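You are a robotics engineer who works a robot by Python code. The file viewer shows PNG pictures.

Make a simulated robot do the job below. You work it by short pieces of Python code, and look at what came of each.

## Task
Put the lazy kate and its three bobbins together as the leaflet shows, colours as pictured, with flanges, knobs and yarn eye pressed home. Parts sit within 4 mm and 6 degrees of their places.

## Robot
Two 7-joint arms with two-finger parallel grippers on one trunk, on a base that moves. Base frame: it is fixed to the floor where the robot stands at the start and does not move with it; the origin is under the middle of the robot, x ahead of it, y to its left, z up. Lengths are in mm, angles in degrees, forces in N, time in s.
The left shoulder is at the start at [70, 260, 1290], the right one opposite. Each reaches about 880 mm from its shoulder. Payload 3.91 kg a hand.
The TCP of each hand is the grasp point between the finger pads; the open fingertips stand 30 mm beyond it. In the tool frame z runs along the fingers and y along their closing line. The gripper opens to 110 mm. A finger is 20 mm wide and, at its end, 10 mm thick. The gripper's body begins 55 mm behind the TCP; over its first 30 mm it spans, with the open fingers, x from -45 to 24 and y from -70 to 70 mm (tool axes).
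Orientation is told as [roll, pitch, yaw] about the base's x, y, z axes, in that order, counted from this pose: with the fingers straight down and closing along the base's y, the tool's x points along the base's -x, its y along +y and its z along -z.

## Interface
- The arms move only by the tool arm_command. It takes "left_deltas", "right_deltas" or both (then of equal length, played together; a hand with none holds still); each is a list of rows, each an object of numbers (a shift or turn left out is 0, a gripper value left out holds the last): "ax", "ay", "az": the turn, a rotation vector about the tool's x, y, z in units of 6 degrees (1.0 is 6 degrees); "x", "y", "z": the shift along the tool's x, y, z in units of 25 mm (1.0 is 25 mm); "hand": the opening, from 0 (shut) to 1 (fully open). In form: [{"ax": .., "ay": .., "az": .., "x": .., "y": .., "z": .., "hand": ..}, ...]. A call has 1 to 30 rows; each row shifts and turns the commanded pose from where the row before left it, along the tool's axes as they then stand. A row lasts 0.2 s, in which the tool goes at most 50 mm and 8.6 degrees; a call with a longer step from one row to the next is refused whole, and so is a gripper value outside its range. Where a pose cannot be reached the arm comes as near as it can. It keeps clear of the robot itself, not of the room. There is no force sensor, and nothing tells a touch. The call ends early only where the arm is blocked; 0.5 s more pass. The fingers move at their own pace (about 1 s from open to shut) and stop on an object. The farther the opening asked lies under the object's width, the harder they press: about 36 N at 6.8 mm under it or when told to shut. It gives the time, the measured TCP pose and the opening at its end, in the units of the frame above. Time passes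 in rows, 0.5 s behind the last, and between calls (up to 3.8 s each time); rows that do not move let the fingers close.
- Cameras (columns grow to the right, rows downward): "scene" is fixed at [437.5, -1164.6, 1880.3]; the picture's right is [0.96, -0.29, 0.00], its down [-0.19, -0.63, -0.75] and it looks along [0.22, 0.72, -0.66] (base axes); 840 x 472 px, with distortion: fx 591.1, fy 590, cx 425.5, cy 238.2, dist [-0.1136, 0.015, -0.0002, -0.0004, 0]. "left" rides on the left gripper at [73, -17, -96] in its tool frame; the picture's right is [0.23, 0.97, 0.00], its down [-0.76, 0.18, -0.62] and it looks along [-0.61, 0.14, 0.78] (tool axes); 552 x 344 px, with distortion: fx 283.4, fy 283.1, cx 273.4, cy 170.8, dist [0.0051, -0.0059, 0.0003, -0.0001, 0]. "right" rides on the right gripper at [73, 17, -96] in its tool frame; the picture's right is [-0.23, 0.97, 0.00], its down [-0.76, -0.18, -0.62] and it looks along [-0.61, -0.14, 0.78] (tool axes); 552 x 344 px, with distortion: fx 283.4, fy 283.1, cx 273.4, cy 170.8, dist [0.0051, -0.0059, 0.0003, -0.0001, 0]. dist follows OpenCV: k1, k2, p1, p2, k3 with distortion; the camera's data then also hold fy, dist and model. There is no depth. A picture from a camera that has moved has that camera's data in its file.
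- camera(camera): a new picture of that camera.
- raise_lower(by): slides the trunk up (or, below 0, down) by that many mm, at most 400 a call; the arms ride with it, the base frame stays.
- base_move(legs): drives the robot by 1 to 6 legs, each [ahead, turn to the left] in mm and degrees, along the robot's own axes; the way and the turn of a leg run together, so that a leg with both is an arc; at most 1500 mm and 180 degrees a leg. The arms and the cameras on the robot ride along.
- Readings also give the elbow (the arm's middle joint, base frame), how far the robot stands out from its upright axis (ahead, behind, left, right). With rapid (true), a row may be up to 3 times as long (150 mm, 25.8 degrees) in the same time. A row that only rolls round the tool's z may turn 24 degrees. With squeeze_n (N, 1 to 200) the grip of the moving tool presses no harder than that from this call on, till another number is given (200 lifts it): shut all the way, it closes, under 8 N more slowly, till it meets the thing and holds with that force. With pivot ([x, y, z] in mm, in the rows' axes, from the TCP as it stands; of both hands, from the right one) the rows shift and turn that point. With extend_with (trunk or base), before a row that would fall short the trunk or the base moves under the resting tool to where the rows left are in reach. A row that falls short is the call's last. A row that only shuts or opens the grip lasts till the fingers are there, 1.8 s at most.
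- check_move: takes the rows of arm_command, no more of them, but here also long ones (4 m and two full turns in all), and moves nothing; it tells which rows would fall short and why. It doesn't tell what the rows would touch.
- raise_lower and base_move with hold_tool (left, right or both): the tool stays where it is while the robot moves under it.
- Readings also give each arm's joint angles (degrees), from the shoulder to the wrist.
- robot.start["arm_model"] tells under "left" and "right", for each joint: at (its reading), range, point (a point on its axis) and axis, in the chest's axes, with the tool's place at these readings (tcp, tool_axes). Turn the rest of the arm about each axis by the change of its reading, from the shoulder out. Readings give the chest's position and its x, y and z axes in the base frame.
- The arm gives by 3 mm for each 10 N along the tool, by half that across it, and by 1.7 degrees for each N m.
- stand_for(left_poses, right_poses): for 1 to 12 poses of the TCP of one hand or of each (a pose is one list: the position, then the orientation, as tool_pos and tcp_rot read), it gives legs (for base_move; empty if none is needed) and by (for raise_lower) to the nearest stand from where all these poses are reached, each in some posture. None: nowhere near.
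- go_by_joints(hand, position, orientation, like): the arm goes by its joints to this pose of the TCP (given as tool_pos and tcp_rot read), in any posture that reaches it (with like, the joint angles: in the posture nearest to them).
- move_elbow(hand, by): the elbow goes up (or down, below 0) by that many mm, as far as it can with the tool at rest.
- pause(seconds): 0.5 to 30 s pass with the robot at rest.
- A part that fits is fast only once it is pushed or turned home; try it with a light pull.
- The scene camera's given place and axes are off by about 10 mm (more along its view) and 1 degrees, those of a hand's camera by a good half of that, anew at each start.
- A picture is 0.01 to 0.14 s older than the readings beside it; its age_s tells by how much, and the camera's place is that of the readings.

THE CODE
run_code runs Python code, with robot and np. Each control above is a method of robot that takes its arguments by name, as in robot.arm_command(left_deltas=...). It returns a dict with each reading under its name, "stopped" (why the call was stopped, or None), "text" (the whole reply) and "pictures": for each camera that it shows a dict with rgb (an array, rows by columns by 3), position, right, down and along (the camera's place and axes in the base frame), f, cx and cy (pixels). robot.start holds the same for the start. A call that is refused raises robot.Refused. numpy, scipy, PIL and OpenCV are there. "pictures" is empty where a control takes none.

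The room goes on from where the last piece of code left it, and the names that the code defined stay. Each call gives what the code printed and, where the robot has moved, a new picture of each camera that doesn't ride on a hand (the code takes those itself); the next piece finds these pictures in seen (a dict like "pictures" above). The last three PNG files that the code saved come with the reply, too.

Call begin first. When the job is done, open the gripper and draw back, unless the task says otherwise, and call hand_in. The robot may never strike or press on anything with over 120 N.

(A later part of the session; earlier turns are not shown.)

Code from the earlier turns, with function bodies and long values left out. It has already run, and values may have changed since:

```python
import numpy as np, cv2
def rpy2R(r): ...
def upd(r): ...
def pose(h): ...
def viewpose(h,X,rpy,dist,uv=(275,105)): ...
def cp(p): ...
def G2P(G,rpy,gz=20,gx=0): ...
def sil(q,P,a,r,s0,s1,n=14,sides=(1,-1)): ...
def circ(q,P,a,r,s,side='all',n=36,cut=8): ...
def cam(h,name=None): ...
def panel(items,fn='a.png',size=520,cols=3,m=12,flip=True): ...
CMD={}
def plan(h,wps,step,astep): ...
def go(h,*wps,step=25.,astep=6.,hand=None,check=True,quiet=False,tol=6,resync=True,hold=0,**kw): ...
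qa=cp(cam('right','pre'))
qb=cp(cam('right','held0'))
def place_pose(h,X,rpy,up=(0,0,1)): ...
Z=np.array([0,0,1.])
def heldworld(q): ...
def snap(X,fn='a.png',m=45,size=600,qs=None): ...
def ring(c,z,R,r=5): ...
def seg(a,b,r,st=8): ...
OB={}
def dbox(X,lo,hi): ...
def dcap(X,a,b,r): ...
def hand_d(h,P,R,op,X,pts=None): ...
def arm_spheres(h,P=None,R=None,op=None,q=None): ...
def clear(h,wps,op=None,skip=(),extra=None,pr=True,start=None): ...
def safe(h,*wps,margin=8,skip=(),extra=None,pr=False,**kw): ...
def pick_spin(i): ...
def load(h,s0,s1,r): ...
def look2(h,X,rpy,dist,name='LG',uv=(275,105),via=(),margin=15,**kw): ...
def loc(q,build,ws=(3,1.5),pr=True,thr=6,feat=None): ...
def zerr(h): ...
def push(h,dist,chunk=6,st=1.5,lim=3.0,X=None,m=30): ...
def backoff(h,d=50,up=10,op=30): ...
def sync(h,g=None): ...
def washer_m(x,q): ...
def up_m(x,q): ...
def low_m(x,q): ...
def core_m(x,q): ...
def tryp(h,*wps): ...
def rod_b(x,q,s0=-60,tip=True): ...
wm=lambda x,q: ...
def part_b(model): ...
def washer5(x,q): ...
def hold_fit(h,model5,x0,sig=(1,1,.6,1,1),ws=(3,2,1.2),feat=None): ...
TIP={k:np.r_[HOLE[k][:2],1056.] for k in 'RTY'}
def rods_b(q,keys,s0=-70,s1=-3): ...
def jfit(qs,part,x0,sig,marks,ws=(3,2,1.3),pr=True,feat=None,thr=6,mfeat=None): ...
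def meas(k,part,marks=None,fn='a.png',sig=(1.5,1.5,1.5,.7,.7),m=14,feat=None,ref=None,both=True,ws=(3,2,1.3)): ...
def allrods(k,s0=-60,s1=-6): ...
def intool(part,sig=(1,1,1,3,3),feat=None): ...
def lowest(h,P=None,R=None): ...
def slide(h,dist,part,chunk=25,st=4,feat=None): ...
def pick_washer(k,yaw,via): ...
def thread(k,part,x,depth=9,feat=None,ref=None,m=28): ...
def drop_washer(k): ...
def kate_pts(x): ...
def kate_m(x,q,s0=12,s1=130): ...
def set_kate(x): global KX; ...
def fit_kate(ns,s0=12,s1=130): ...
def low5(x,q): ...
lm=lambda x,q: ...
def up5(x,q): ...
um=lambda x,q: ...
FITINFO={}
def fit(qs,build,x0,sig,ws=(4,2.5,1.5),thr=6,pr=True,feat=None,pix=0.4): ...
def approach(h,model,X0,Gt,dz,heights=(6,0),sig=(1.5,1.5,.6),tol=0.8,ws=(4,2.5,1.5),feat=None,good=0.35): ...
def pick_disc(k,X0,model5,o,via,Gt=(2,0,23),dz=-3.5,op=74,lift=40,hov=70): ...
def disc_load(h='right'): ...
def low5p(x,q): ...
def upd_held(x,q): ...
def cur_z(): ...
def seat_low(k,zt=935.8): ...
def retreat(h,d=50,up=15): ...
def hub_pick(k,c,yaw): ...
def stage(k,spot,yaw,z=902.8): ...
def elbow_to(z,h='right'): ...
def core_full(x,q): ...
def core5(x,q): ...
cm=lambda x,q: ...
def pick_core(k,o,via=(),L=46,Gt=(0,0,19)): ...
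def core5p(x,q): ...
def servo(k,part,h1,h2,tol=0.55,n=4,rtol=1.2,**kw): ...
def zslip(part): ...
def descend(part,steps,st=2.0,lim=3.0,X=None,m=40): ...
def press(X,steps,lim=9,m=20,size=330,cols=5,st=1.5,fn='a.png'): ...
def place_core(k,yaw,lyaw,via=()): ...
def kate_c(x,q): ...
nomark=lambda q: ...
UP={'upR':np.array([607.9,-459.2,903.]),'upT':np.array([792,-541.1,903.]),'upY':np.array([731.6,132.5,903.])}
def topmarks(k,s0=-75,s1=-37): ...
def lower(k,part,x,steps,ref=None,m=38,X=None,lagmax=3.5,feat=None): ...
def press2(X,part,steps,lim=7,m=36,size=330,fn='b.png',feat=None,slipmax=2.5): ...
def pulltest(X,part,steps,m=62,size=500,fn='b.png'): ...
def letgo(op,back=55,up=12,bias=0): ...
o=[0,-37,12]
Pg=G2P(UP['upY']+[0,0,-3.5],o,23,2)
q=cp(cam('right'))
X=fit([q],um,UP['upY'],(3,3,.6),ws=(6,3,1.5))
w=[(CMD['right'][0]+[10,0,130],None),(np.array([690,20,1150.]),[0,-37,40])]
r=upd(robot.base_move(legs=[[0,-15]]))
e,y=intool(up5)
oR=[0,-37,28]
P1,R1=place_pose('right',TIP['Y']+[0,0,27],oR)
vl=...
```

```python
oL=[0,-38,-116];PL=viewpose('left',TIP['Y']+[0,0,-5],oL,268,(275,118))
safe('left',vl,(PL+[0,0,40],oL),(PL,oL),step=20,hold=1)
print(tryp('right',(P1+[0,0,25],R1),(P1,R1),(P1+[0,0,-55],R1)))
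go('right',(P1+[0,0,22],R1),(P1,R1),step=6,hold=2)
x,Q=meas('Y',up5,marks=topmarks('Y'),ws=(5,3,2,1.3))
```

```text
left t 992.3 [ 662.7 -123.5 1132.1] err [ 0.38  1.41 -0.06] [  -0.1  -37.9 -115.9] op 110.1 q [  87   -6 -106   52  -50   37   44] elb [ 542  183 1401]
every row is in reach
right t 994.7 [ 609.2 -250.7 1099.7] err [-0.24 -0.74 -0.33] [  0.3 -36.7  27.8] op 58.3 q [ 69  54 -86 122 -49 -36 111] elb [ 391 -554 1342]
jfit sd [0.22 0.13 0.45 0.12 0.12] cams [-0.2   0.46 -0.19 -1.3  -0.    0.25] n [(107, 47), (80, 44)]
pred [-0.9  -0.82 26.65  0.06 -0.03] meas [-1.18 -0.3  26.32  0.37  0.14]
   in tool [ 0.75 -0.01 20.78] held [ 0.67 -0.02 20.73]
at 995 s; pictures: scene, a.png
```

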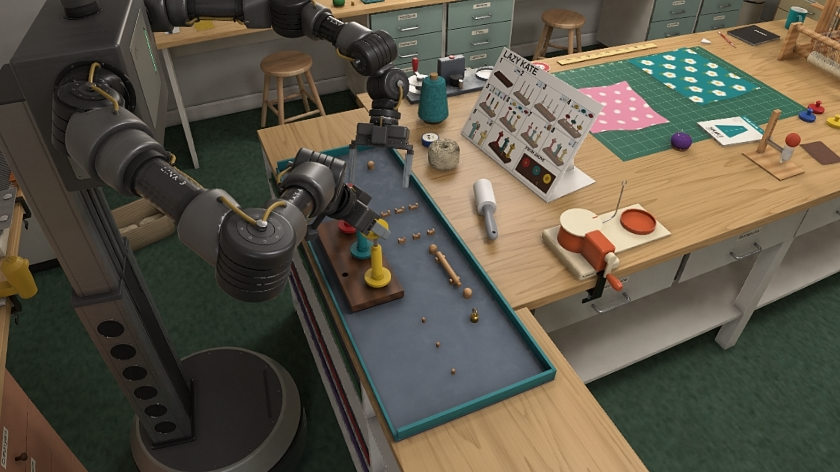

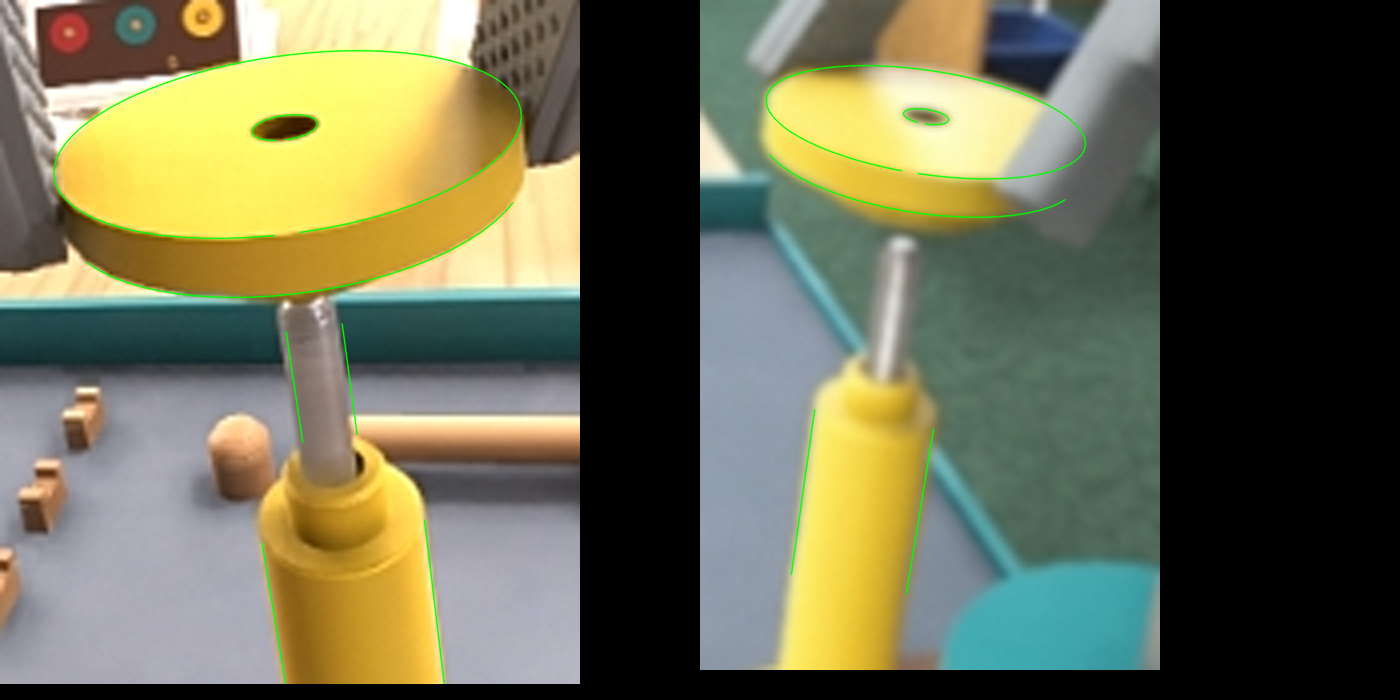

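```python
def mk2(k):
    return lambda q:(sil(q,TIP[k],Z,3.9,-22,-4,24) if q['h']=='right' else sil(q,TIP[k],Z,11.9,-75,-37,22))
x=servo('Y',up5,23,20.5,marks=mk2('Y'))
h=x[2]-1056
ok=lower('Y',up5,x,[h-14,4,3,3,4,5])
```

```text
jfit sd [0.22 0.12 0.45 0.12 0.12] cams [-0.01 -0.02 -0.34 -1.28 -0.02  0.4 ] n [(105, 48), (79, 44)]
pred [-0.9  -0.82 26.65  0.06 -0.03] meas [-1.18 -0.95 26.28  0.41  0.19]
   in tool [ 0.87  0.04 20.55] held [ 0.67 -0.02 20.73]
jfit sd [0.22 0.12 0.45 0.13 0.12] cams [-0.35  0.06 -0.36 -1.23  0.01  0.42] n [(105, 48), (79, 44)]
pred [ 0.35  0.32 23.01  0.03 -0.09] meas [-0.37  0.27 22.65  0.34  0.17]
   in tool [ 0.93  0.06 20.48] held [ 0.67 -0.02 20.73]
slip [-0.06 -0.02 -0.1   0.21  0.23] at [ 0.81  1.05 14.62] lag -1.0
slip [-0.16 -0.04 -0.06  0.25  0.24] at [ 0.23  0.35 10.46] lag -0.6
slip [-0.12  0.01 -0.07  0.22  0.13] at [0.66 1.3  6.22] lag -1.8
slip [-0.25 -0.07  0.02  0.22  0.19] at [1.55 1.02 3.26] lag -1.5
slip [-0.38 -0.14  0.09  0.19  0.22] at [0.85 0.75 0.48] lag -0.2
slip [-0.33 -0.08  0.07  0.22  0.1 ] at [ 1.06  0.47 -5.62] lag -1.6
ok True
at 1001 s; pictures: scene, a.png, b.png
```

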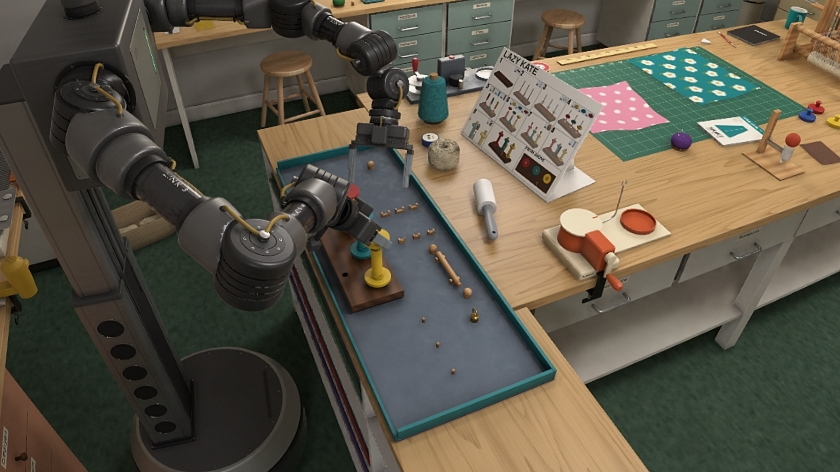

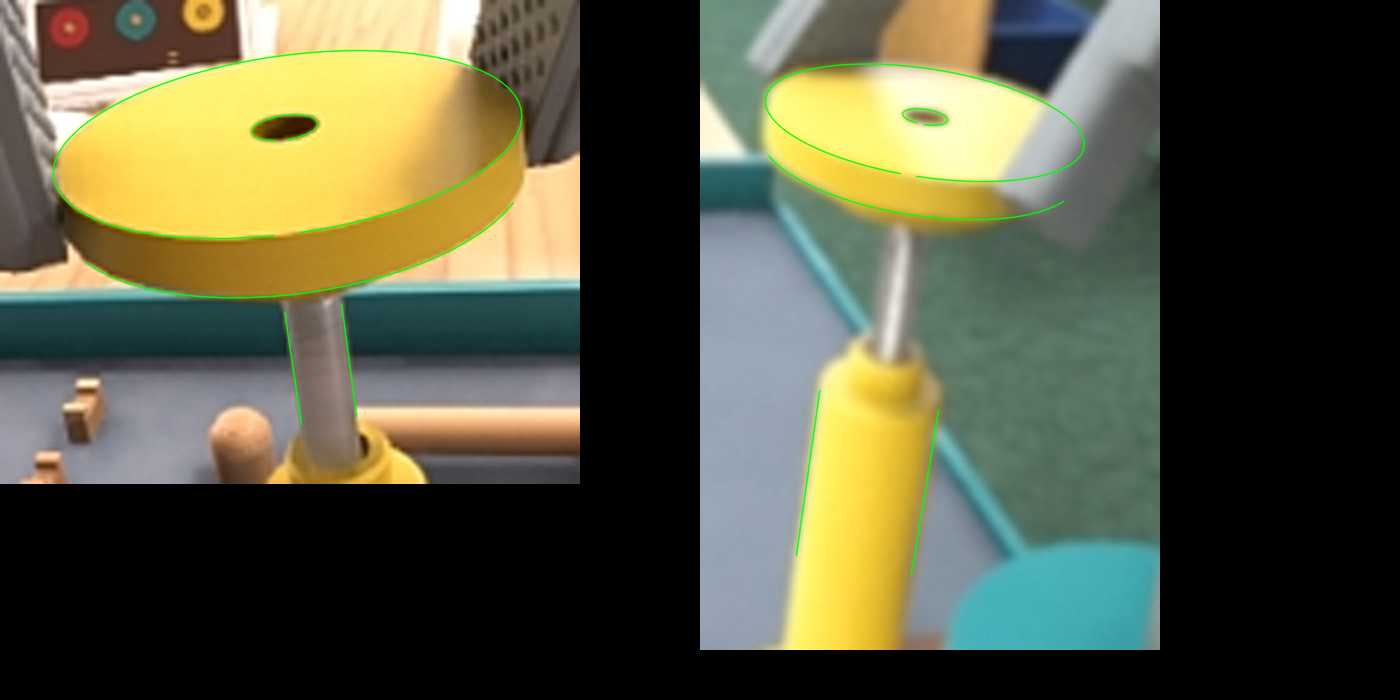

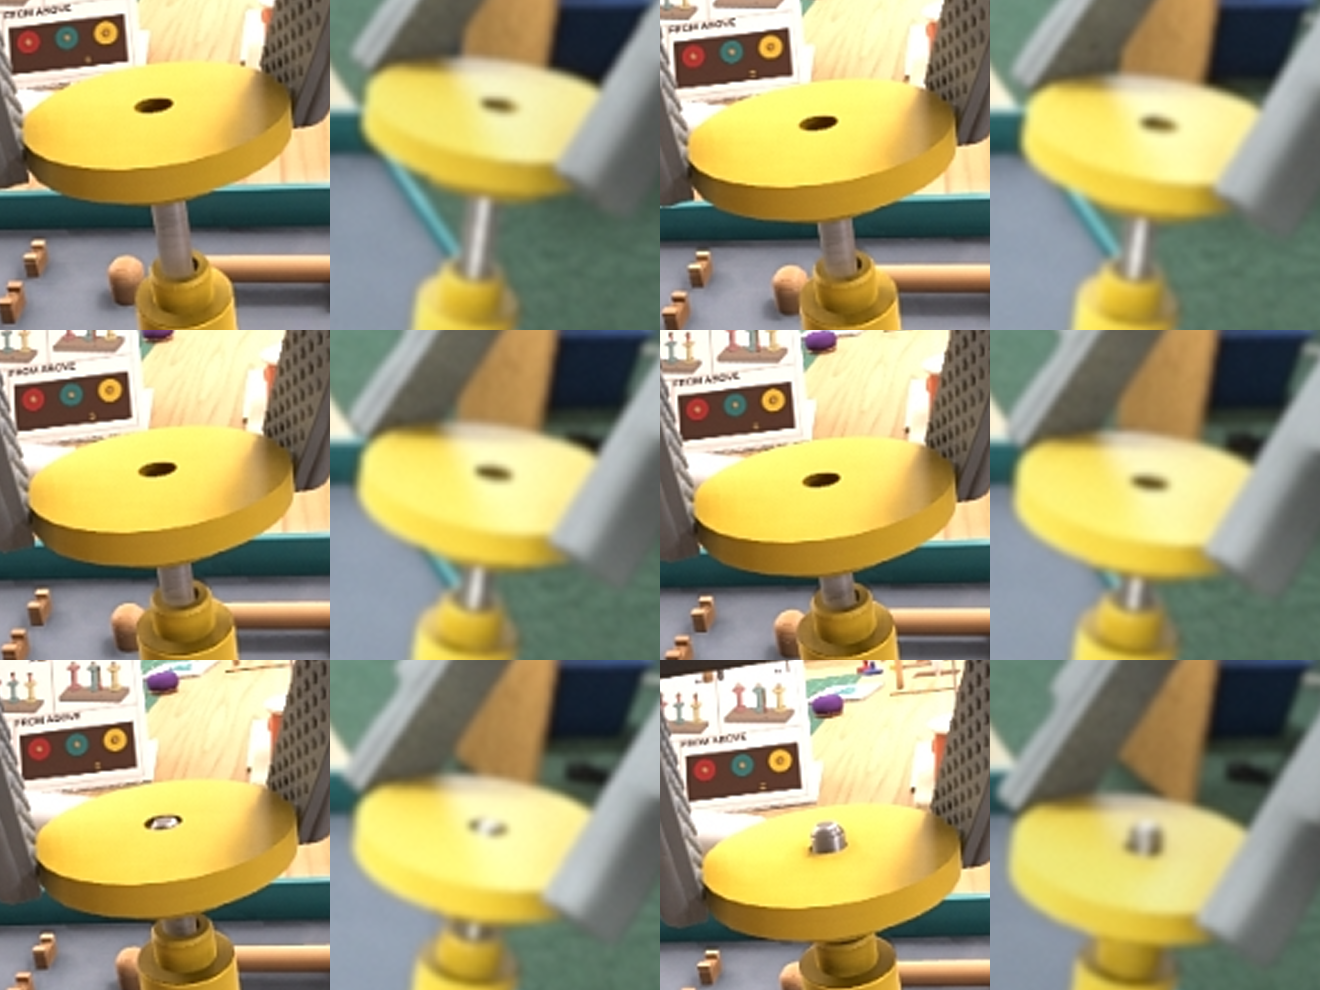

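```python
press2(TIP['Y']+[0,0,-24],up5,[3,3,3,3,3,3,2,2],lim=6.2,fn='a.png')
z=heldworld(cp(cam('right')))[2];print(z)
if z<1038.5: pulltest(TIP['Y']+[0,0,-62],up5,[zerr('right'),3,3.5],m=70,size=500)
```

```text
z 1049.0 lag -0.1 side [-0.95 -0.83] slip [-0.28 -0.14  0.05  0.23  0.15]
 z 1044.6 lag -1.9 side [-0.25  1.17] slip [-0.2  -0.08  0.01  0.19  0.02]
 z 1041.2 lag -2.2 side [0.55 0.77] slip [-0.4  -0.15  0.09  0.31  0.12]
 z 1039.0 lag -0.3 side [0.95 0.97] slip [-0.29 -0.09  0.05  0.29  0.09]
 z 1037.2 lag 0.3 side [1.35 1.27] slip [-0.17 -0.02 -0.03  0.29  0.02]
 z 1036.9 lag 3.3 side [-0.45  1.07] slip [-0.23 -0.07  0.03  0.25  0.07]
 z 1037.0 lag 5.3 side [-0.25  0.87] slip [-0.27 -0.09  0.04  0.35  0.1 ]
 z 1036.8 lag 7.2 side [-0.65  1.07] slip [-0.23 -0.07  0.03  0.47  0.13]
1036.7962300678896
 z 1036.8 lag -0.9 slip [-0.12 -0.07 -0.01  0.44  0.16]
 z 1038.9 lag -1.9 slip [-0.22 -0.1   0.05  0.49  0.18]
 z 1043.6 lag -0.9 slip [-0.3  -0.11  0.08  0.45  0.16]
at 1010 s; pictures: scene, a.png, b.png
```

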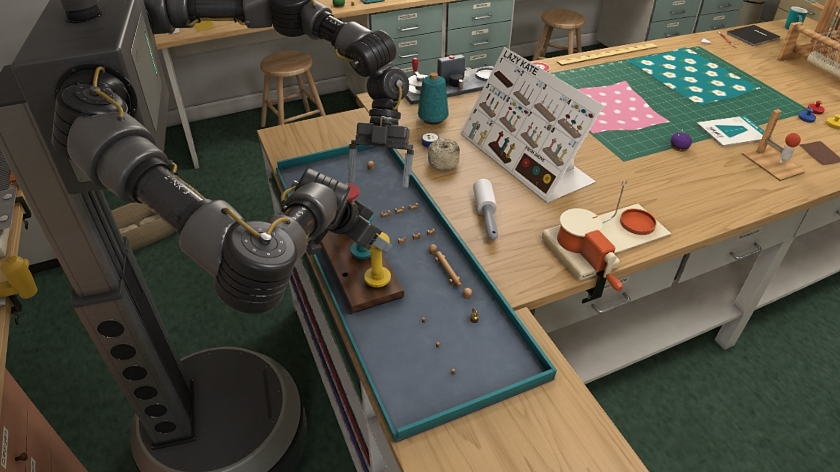

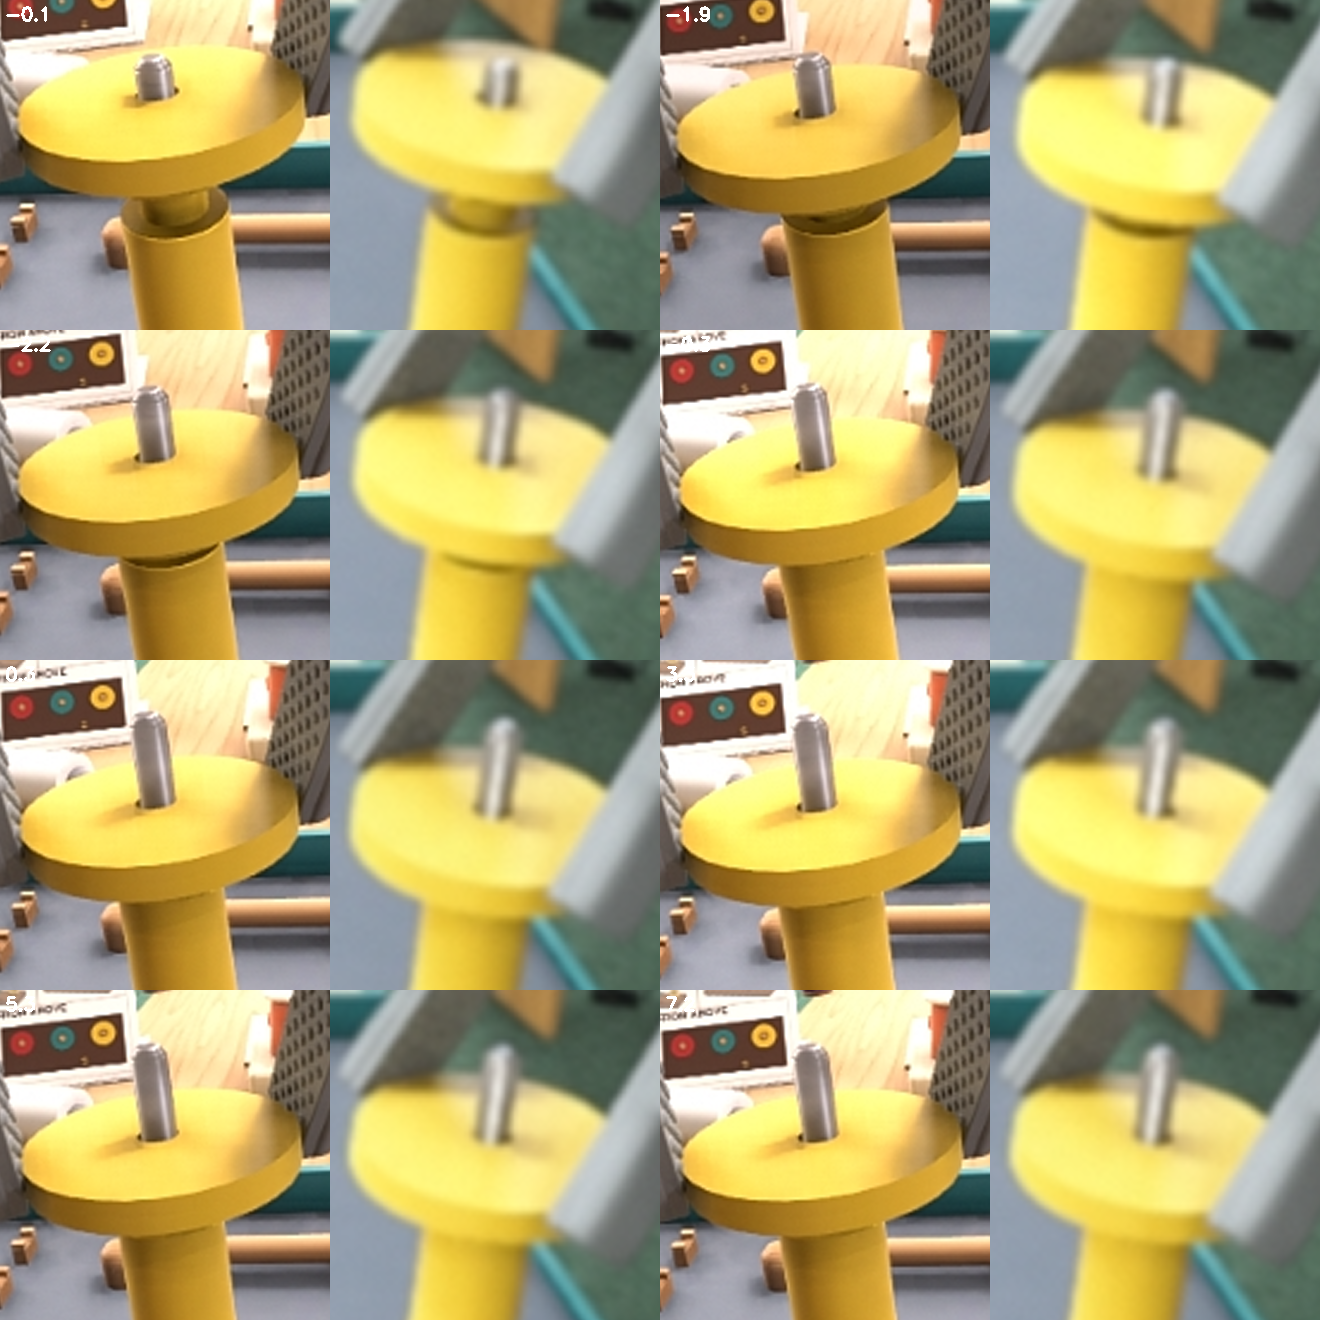

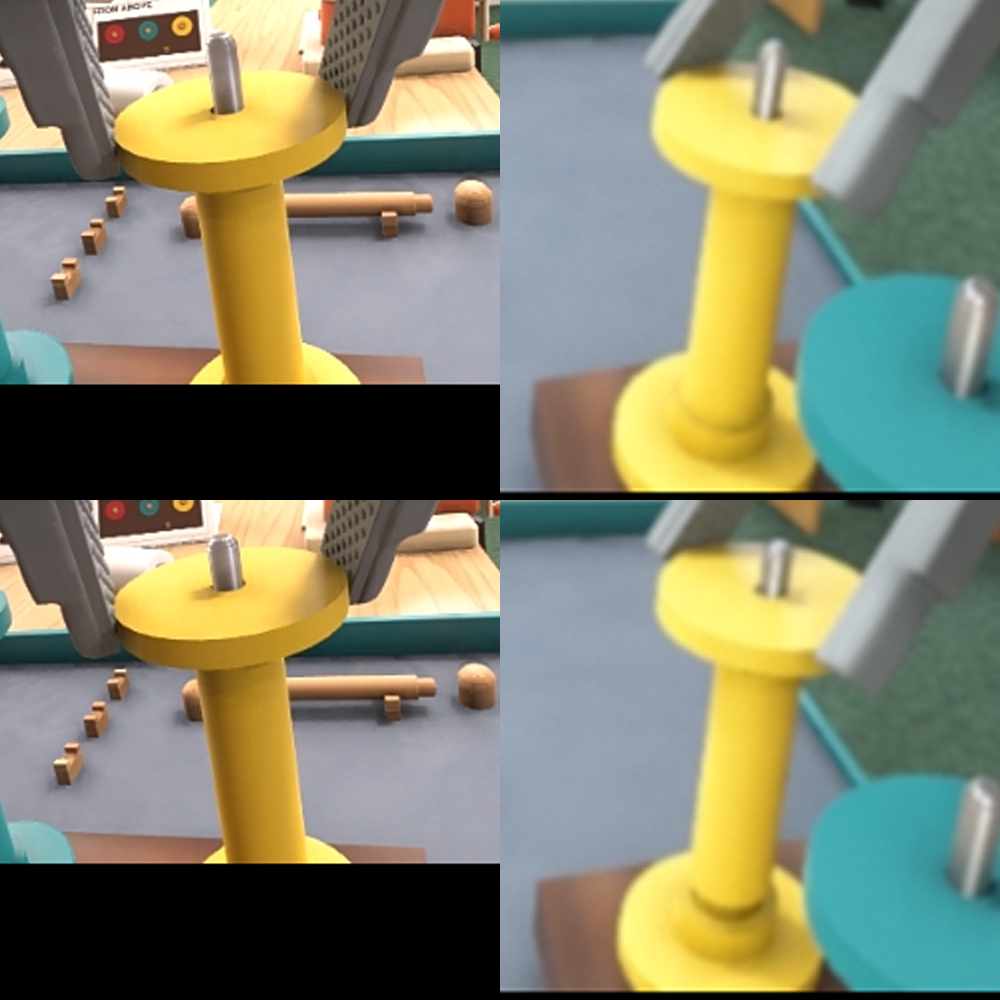

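```python
press2(TIP['Y']+[0,0,-62],up5,[4,3,3,3],lim=5,m=70,size=330)
letgo(78,back=50,up=25,bias=-.5)
OB['upYon']=[np.r_[TIP['Y'][:2]+22*np.array([np.cos(t),np.sin(t)]),1033,8] for t in np.linspace(0,2*np.pi,12,endpoint=False)]
snap(TIP['Y']+[0,0,-62],'a.png',m=85,size=700)
KN={'A':np.array([811.6,-320.4,887.]),'B':np.array([781,-157.2,887.]),'C':np.array([719.3,242,887.])}
v1=(np.array([570,-300,1150.]),[0,-38,25]);v2=(np.array([720,-330,1130.]),[0,-38,5])
for k in 'AB':
  for t,yaw in ((-38,7),(-38,-10),(-38,25),(-45,7),(-30,7)):
    o=[0,t,yaw];Pg=G2P(KN[k]+[0,0,12],o,23,2)
    print(k,t,yaw,Pg,tryp('right',v1,v2,(Pg+[0,0,120],o),(Pg,o)))
    clear('right',[(Pg,o)],op=34,skip=['knob'+k,'other'],start=(Pg+[0,0,100],rpy2R(o)))
```

```text
z 1039.0 lag -1.0 side [-0.35 -0.13] slip [-0.18 -0.07 -0.01  0.51  0.19]
 z 1036.7 lag 0.2 side [-0.35 -0.43] slip [-0.21 -0.04  0.01  0.49  0.11]
 z 1036.8 lag 3.1 side [-0.45 -0.13] slip [-0.22 -0.08  0.02  0.57  0.21]
 z 1037.4 lag 6.0 side [-0.85 -0.23] slip [-0.27 -0.07  0.05  0.6   0.17]
right t 1014.6 [ 610.5 -250.  1054. ] err [-0.09 -0.76 -0.3 ] [  0.3 -36.8  27.7] op 58.3 q [ 64  54 -88 118 -40 -38 103] elb [ 384 -552 1312]
right opening 78.5 None
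right t 1018.0 [ 566.2 -272.1 1078.6] err [-0.14  1.02 -0.38] [  0.3 -36.7  27.7] op 78.5 q [ 64  61 -87 128 -43 -39 106] elb [ 353 -577 1332]
A -38 7 [ 799.11 -321.93  918.36] every row is in reach
  clr finger:-7(post) body:42(eye) cam:31(upYon) wrist:33(upYon) arm:28(upYon)
A -38 -10 [ 799.21 -318.21  918.36] every row is in reach
  clr finger:-6(post) body:49(post) cam:2(upYon) wrist:8(upYon) arm:3(upYon)
A -38 25 [ 800.19 -325.72  918.36] every row is in reach
  clr finger:-7(post) body:29(eye) cam:67(kate) wrist:68(upYon) arm:65(upYon)
A -45 7 [ 796.86 -322.21  916.68] every row is in reach
  clr finger:-7(post) body:41(eye) cam:19(kate) wrist:21(upYon) arm:16(upYon)
A -30 7 [ 801.9  -321.59  919.92] every row is in reach
  clr finger:-7(post) body:42(eye) cam:35(upYon) wrist:52(upYon) arm:48(upYon)
B -38 7 [ 768.51 -158.73  918.36] right hand would fall short: row 17, 18, 19, 20, 21 (row 17: the arm would meet the other arm; short by 9.0 mm and 0.0 degrees; another posture of the arm reaches the las
  clr finger:-7(post) body:-7(other) cam:-27(upTon) wrist:-38(other) arm:-22(upTon)
B -38 -10 [ 768.61 -155.01  918.36] right hand would fall short: row 16, 18, 19, 20, 21 (row 16: the arm would meet the other arm; short by 28.0 mm and 2.0 degrees; another posture of the arm reaches the la
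  clr finger:-7(post) body:-8(other) cam:-7(upTon) wrist:-32(other) arm:-27(other)
B -38 25 [ 769.59 -162.52  918.36] right hand would fall short: row 18, 19, 20, 21 (row 18: the arm would meet the other arm; short by 15.0 mm and 0.0 degrees; another posture of the arm reaches the last p
  clr finger:-7(post) body:-9(other) cam:-6(upYon) wrist:-26(other) arm:-20(upYon)
B -45 7 [ 766.26 -159.01  916.68] every row is in reach
  clr finger:-7(post) body:-11(other) cam:-22(upTon) wrist:-39(upTon) arm:-43(upTon)
B -30 7 [ 771.3  -158.39  919.92] right hand would fall short: row 16, 17, 18, 19, 20 (row 16: the arm would meet the other arm; short by 5.0 mm and 0.0 degrees; the last pose is in reach with the trunk m
  clr finger:-7(post) body:-5(other) cam:-20(upTon) wrist:-57(other) arm:-37(other)
at 1018 s; pictures: scene, b.png, a.png
```

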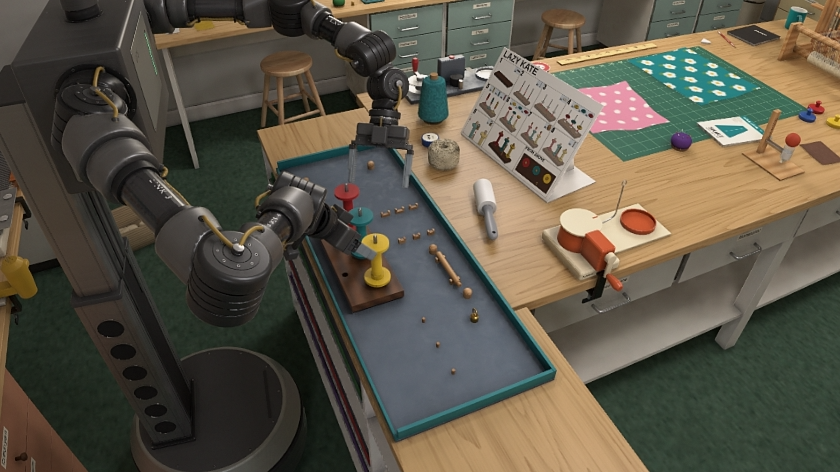

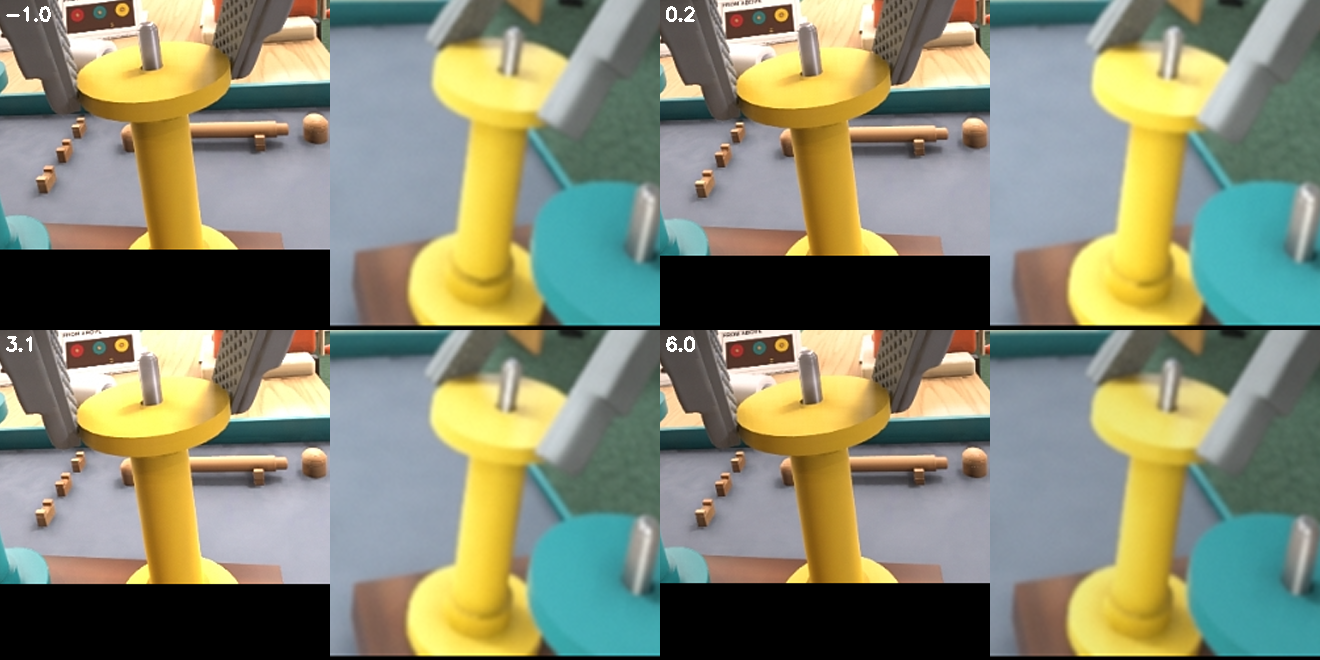

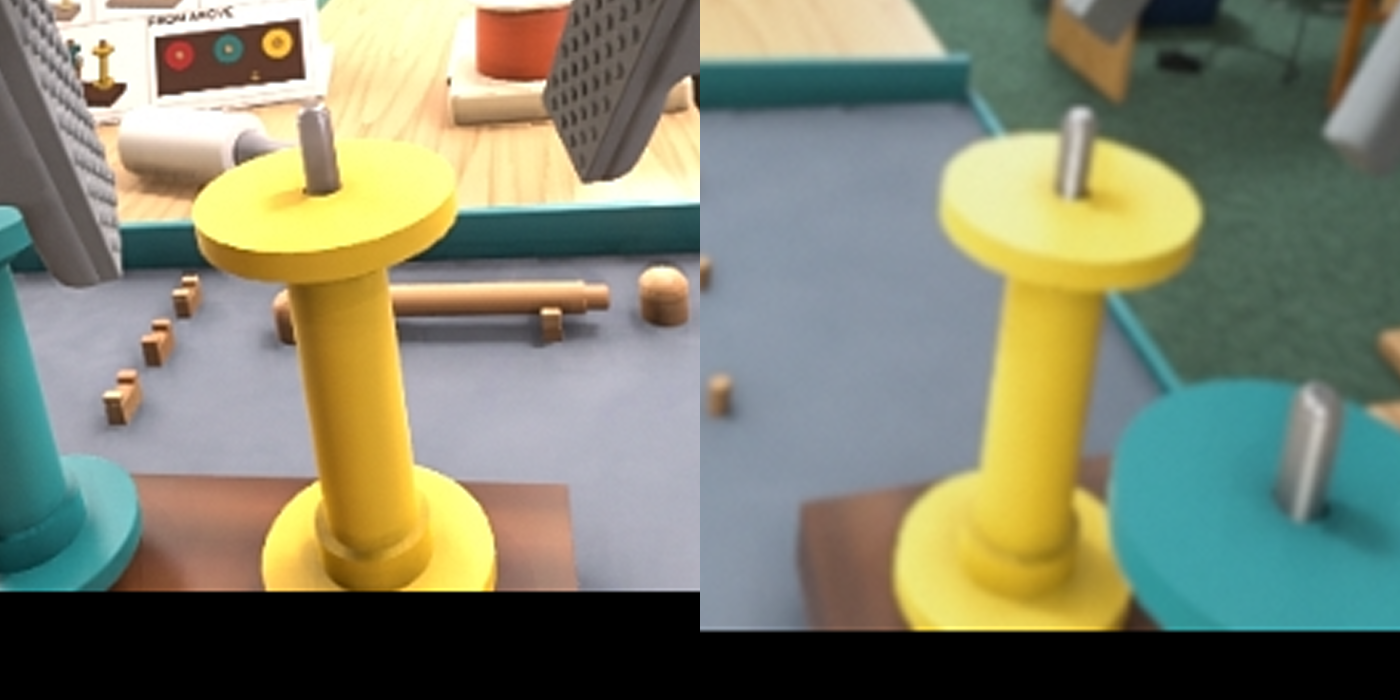

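```python
safe('left',(CMD['left'][0]+[5,15,50],None),(np.array([660,60,1220.]),[0,-36,-104]),(np.array([560,420,1300.]),[0,-30,-90]),step=25,pr=True)
safe('right',(np.array([570,-300,1150.]),[0,-37,35]),(np.array([700,-340,1170.]),[0,-35,60]),step=16,pr=True,hand=36)
for k in 'AB':
  for t,yaw in ((-35,70),(-35,85),(-35,100)):
    o=[0,t,yaw];Pg=G2P(KN[k]+[0,0,12],o,23,2)
    rows,_,_=plan('right',[(Pg+[0,0,120],o),(Pg,o)],40,8)
    print(k,t,yaw,Pg,robot.check_move(right_deltas=rows)['text'][:260])
    clear('right',[(Pg+[0,0,120],o),(Pg,o)],op=34,skip=['knob'+k])
```

```text
clr finger:68(rodT) body:119(rodR) cam:147(upRon) wrist:168(rodR) arm:206(rodR)
  clr finger:102(rodR) body:160(rodR) cam:186(rodR) wrist:205(rodR) arm:245(rodR)
  clr finger:178(rodR) body:262(rodR) cam:299(upRon) wrist:293(rodR) arm:338(rodR)
left t 1023.7 [ 560.2  420.2 1299. ] err [ 0.2  0.2 -1. ] [  0.3 -30.4 -90.2] op 110.1 q [ 126   70 -116  101  -77   38   37] elb [ 315  602 1508]
  clr finger:41(upYon) body:117(upYon) cam:165(upYon) wrist:147(upYon) arm:192(upYon)
  clr finger:80(rodY) body:164(rodY) cam:200(upYon) wrist:200(rodY) arm:244(rodY)
right t 1027.0 [ 702.  -336.6 1171.1] err [2.  3.4 1.1] [ -0.2 -34.8  60.2] op 36.3 q [ 83  55 -85  89 -58  12  65] elb [ 404 -554 1399]
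A -35 70 [ 807.65 -331.26  918.99] right hand would fall short: row 7, 8, 9 (row 7: the arm is stretched; short by 5.0 mm and 0.0 degrees; the last pose is in reach with the trunk moved by -100.0 mm; with extend_with the robot looks for a place from which the rows are in reach)
  clr finger:98(rim) body:123(upYon) cam:150(eye) wrist:172(eye) arm:205(upYon)
  clr finger:-2(post) body:24(eye) cam:57(eye) wrist:54(eye) arm:110(eye)
A -35 85 [ 810.59 -331.91  918.99] right hand would fall short: row 5, 6, 7, 8, 9 (row 5: the arm is stretched; short by 9.0 mm and 1.0 degrees; the last pose is in reach with the trunk moved by -150.0 mm; with extend_with the robot looks for a place from which the rows are in reach)
  clr finger:97(rim) body:135(upYon) cam:147(eye) wrist:172(eye) arm:196(rodY)
  clr finger:3(post) body:24(eye) cam:50(eye) wrist:53(eye) arm:93(upYon)
A -35 100 [ 813.61 -331.78  918.99] right hand would fall short: row 5, 6, 7, 8, 9 (row 5: the arm is stretched; short by 34.0 mm and 7.0 degrees; the last pose is in reach with the trunk moved by -300.0 mm; with extend_with the robot looks for a place from which the rows are in reach)
  clr finger:96(rim) body:143(eye) cam:147(eye) wrist:173(eye) arm:183(rodY)
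  clr finger:8(post) body:23(eye) cam:52(eye) wrist:55(eye) arm:91(upYon)
B -35 70 [ 777.05 -168.06  918.99] every row is in reach
  clr finger:80(upYon) body:65(upYon) cam:65(upYon) wrist:99(upYon) arm:122(rodY)
  clr finger:-1(post) body:36(upYon) cam:48(kate) wrist:43(upYon) arm:41(upYon)
B -35 85 [ 779.99 -168.71  918.99] right hand would fall short: row 10 (row 10: the arm is stretched; short by 15.0 mm and 0.0 degrees; the last pose is in reach with the trunk moved by -150.0 mm; with extend_with the robot looks for a place from which the rows are in reach)
  clr finger:79(upYon) body:68(upYon) cam:97(upYon) wrist:115(upYon) arm:141(upYon)
  clr finger:4(post) body:35(rim) cam:50(post) wrist:68(upYon) arm:42(upYon)
B -35 100 [ 783.01 -168.58  918.99] right hand would fall short: row 8, 9, 10 (row 8: joint 3 at its end (1 is at the shoulder); short by 20.0 mm and 0.0 degrees; the last pose is in reach with the trunk moved by -100.0 mm; with extend_with the robot looks for a place from which the rows are in 
  clr finger:78(upYon) body:77(upYon) cam:125(upYon) wrist:133(upYon) arm:162(upYon)
  clr finger:9(post) body:32(rim) cam:33(post) wrist:69(post) arm:54(upYon)
at 1027 s; pictures: scene
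```

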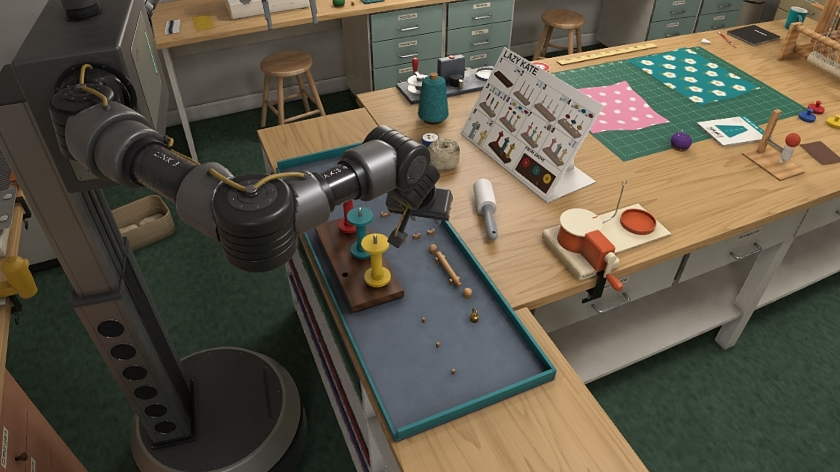

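```python
safe('right',(np.array([770,-370,1100.]),[0,-31,75]),step=16,pr=True)
r=upd(robot.raise_lower(by=-200,hold_tool='both'));print(r['stopped'],r['chest position'],r['right_tool_pos'],r['left_tool_pos'],r['right_joint angles'],r['right_elbow']);sync('right',1);sync('left',1)
for k in 'AB':
  for t,yaw in ((-30,85),(-30,95),(-30,105)):
    o=[0,t,yaw];Pg=G2P(KN[k]+[0,0,12],o,23,2)
    rows,_,_=plan('right',[(Pg+[0,0,120],o),(Pg,o)],40,8)
    print(k,t,yaw,Pg,robot.check_move(right_deltas=rows)['text'][:260])
    clear('right',[(Pg+[0,0,120],o),(Pg,o)],op=34,skip=['knob'+k])
```

```text
clr finger:120(upYon) body:165(upYon) cam:219(upYon) wrist:219(upYon) arm:257(upYon)
right t 1029.1 [ 769.6 -371.1 1100.3] err [-0.4 -1.1  0.3] [  0.1 -31.3  74.9] op 36.3 q [  85   33 -104   40  -61   38   29] elb [ 498 -448 1387]
None [100.8, 0.9, 1246.2] [769.7, -371.1, 1100.0] [560.8, 420.3, 1300.9] [104.7, 33.8, -109.3, 44.4, -75.3, 44.4, 31.0] [483.0, -452.7, 1318.6]
A -30 85 [ 810.75 -330.13  919.92] every row is in reach
  clr finger:97(rim) body:133(upYon) cam:156(eye) wrist:179(eye) arm:188(rodY)
  clr finger:3(post) body:31(eye) cam:53(eye) wrist:59(eye) arm:100(eye)
A -30 95 [ 812.45 -330.13  919.92] right hand would fall short: row 3, 6 (row 3: joint 3 at its end (1 is at the shoulder); short by 5.0 mm and 1.0 degrees; the last pose is in reach with the trunk moved by -50.0 mm; with extend_with the robot looks for a place from which the rows are in reach)
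  clr finger:96(rim) body:138(upYon) cam:156(eye) wrist:179(eye) arm:182(rodY)
  clr finger:7(post) body:30(eye) cam:52(eye) wrist:60(eye) arm:89(upYon)
A -30 105 [ 814.13 -329.84  919.92] right hand would fall short: row 3, 4 (row 3: joint 3 at its end (1 is at the shoulder); short by 8.0 mm and 3.0 degrees; the last pose is in reach with the trunk moved by -150.0 mm; with extend_with the robot looks for a place from which the rows are in reach
  clr finger:96(rim) body:145(upYon) cam:157(eye) wrist:181(eye) arm:141(rodY)
  clr finger:11(post) body:29(eye) cam:56(eye) wrist:62(eye) arm:85(upYon)
B -30 85 [ 780.15 -166.93  919.92] every row is in reach
  clr finger:94(upYon) body:73(upYon) cam:101(upYon) wrist:121(upYon) arm:148(upYon)
  clr finger:5(post) body:40(rim) cam:59(post) wrist:70(upYon) arm:73(upYon)
B -30 95 [ 781.85 -166.93  919.92] every row is in reach
  clr finger:95(upYon) body:78(upYon) cam:122(upYon) wrist:131(upYon) arm:159(upYon)
  clr finger:8(post) body:38(rim) cam:48(post) wrist:76(post) arm:79(rodY)
B -30 105 [ 783.53 -166.64  919.92] every row is in reach
  clr finger:97(upYon) body:87(upYon) cam:143(upYon) wrist:142(upYon) arm:167(rodY)
  clr finger:12(post) body:38(rim) cam:43(post) wrist:76(post) arm:67(rodY)
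at 1032 s; pictures: scene
```

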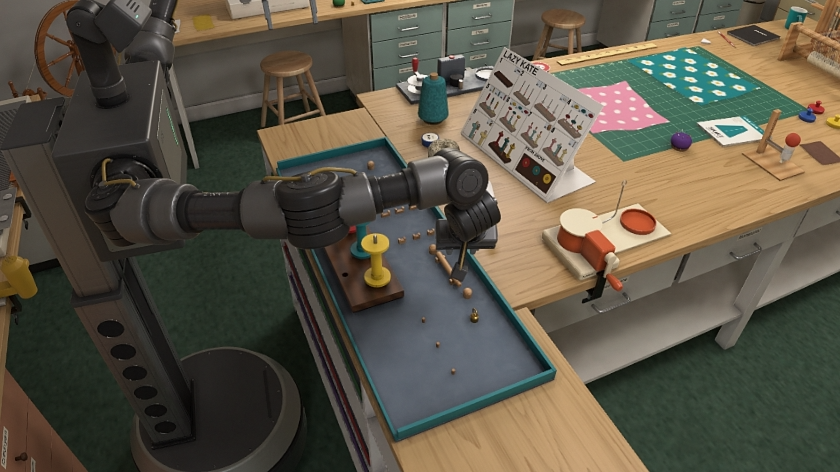

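```python
r=upd(robot.base_move(legs=[[0,15]],hold_tool='right'));print(r['stopped'],r['robot x, y, heading'],r['chest position'],r['right_tool_pos'],r['left_tool_pos'],r['right_joint angles'],r['right_elbow']);sync('right',1);sync('left',1)
for k in 'AB':
  for t,yaw in ((-30,95),(-30,105)):
    o=[0,t,yaw];Pg=G2P(KN[k]+[0,0,12],o,23,2)
    rows,_,_=plan('right',[(Pg+[0,0,120],o),(Pg,o)],40,8)
    print(k,t,yaw,Pg,robot.check_move(right_deltas=rows)['text'][:260])
    clear('right',[(Pg+[0,0,120],o),(Pg,o)],op=34,skip=['knob'+k])
```

```text
None [100.4, -3.5, 14.4] [100.8, 0.8, 1246.2] [770.9, -368.4, 1098.8] [434.5, 526.0, 1299.4] [106.9, 64.4, -98.9, 67.7, -80.3, 30.3, 37.3] [491.9, -506.1, 1296.4]
A -30 95 [ 812.45 -330.13  919.92] every row is in reach
  clr finger:96(rim) body:138(upYon) cam:156(eye) wrist:179(eye) arm:198(rodY)
  clr finger:7(post) body:30(eye) cam:52(eye) wrist:60(eye) arm:101(eye)
A -30 105 [ 814.13 -329.84  919.92] every row is in reach
  clr finger:96(rim) body:145(upYon) cam:157(eye) wrist:181(eye) arm:183(rodY)
  clr finger:11(post) body:29(eye) cam:56(eye) wrist:62(eye) arm:80(rodY)
B -30 95 [ 781.85 -166.93  919.92] every row is in reach
  clr finger:96(upYon) body:78(upYon) cam:122(upYon) wrist:131(upYon) arm:159(upYon)
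  clr finger:8(post) body:38(rim) cam:48(post) wrist:76(post) arm:90(upYon)
B -30 105 [ 783.53 -166.64  919.92] every row is in reach
  clr finger:98(upYon) body:87(upYon) cam:143(upYon) wrist:142(upYon) arm:171(upYon)
  clr finger:12(post) body:38(rim) cam:43(post) wrist:76(post) arm:106(rodY)
at 1035 s; pictures: scene
```

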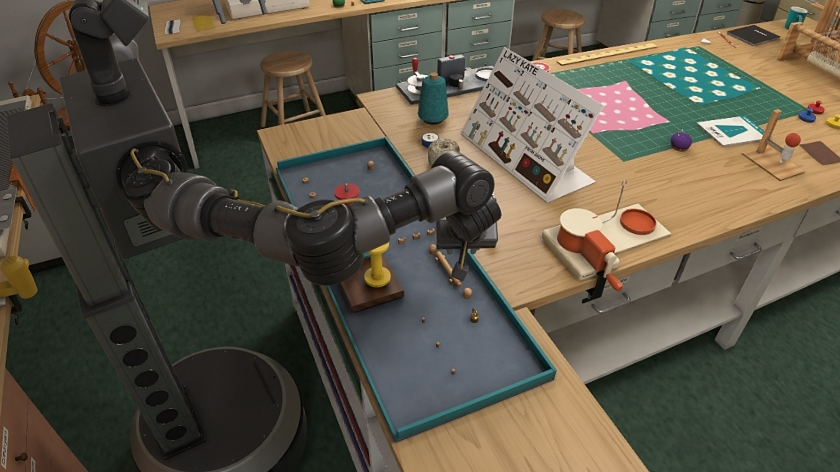

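```python
o=[0,-30,102];Pg=G2P(KN['A']+[0,0,12],o,23,2)
safe('right',(Pg+[0,-50,110],o),step=14,hold=2,hand=36,pr=True);qa=cp(cam('right','kA1'))
safe('right',(Pg+[0,0,34],o),step=8,hold=2,pr=True);qb=cp(cam('right','kA2'))
def cylm(q,P,r=10,h=14): return sil(q,P,Z,r,0,h,8)+circ(q,P,Z,r,0,'near',24)+circ(q,P,Z,r,h,'all',24)+[np.array([P,P+[0,0,25]])]
panel([(q,cylm(q,KN['A'])) for q in (qa,qb)],size=750,m=28)
```

```text
clr finger:73(eye) body:143(eye) cam:160(rim) wrist:177(eye) arm:194(rodY)
Traceback (most recent call last):
  File "code152", line 2, in <module>
    safe('right',(Pg+[0,-50,110],o),step=14,hold=2,hand=36,pr=True);qa=cp(cam('right','kA1'))
    ~~~~^^^^^^^^^^^^^^^^^^^^^^^^^^^^^^^^^^^^^^^^^^^^^^^^^^^^^^^^^^^
  File "code43", line 67, in safe
    return go(h,*wps,**kw)
  File "code33", line 20, in go
    if 'every row' not in t: raise RuntimeError(t)
                             ^^^^^^^^^^^^^^^^^^^^^
RuntimeError: right hand would fall short: row 4 (row 4: joint 3 at its end (1 is at the shoulder); short by 9.0 mm and 3.0 degrees; another posture of the arm reaches the last pose; with extend_with the robot looks for a place from which the rows are in reach)
at 1035 s; pictures: scene
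```

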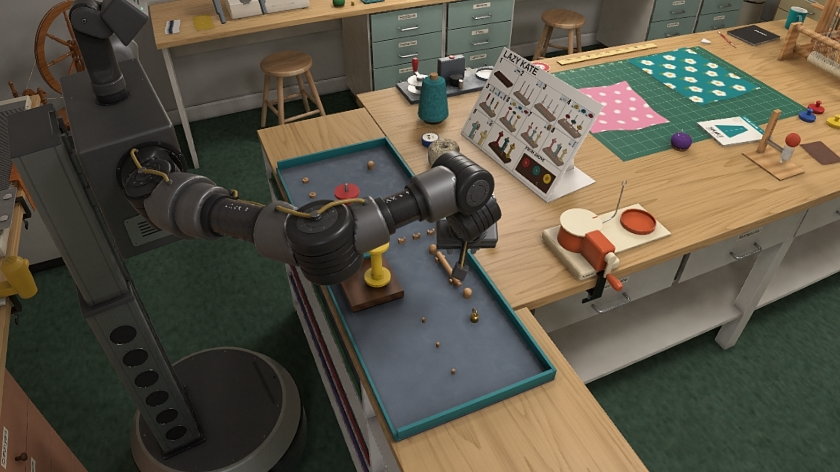

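```python
o1=[0,-30,70];P_=G2P(KN['A']+[0,0,12],o1,23,2)+[-10,-25,70]
safe('right',(P_,o1),step=14,hold=2,hand=36,pr=True);qa=cp(cam('right','kA1'))
o=[0,-30,100];Pg=G2P(KN['A']+[0,0,12],o,23,2)
safe('right',(Pg+[0,0,60],o),(Pg+[0,0,34],o),step=8,astep=4,hold=2,pr=True);qb=cp(cam('right','kA2'))
def cylm(q,P,r=10,h=14): return sil(q,P,Z,r,0,h,8)+circ(q,P,Z,r,0,'near',24)+circ(q,P,Z,r,h,'all',24)+[np.array([P,P+[0,0,25]])]
panel([(q,cylm(q,KN['A'])) for q in (qa,qb)],size=750,m=28)
```

```text
clr finger:49(eye) body:99(eye) cam:127(eye) wrist:132(eye) arm:175(eye)
right t 1037.8 [ 796.7 -356.1  991.2] err [-1.56 -1.52  1.28] [  0.  -30.2  69.9] op 36.3 q [  96   62 -105   68  -60   28   47] elb [ 509 -493 1255]
  clr finger:38(knobA) body:88(eye) cam:101(eye) wrist:120(eye) arm:161(eye)
  clr finger:16(knobA) body:63(eye) cam:79(eye) wrist:94(eye) arm:135(eye)
right t 1040.8 [ 816.1 -330.4  954.7] err [ 2.8  -0.38  0.78] [  0.  -30.1  99.9] op 36.3 q [  94   40 -131   37  -59   62   12] elb [ 583 -378 1244]
at 1041 s; pictures: scene, a.png
```

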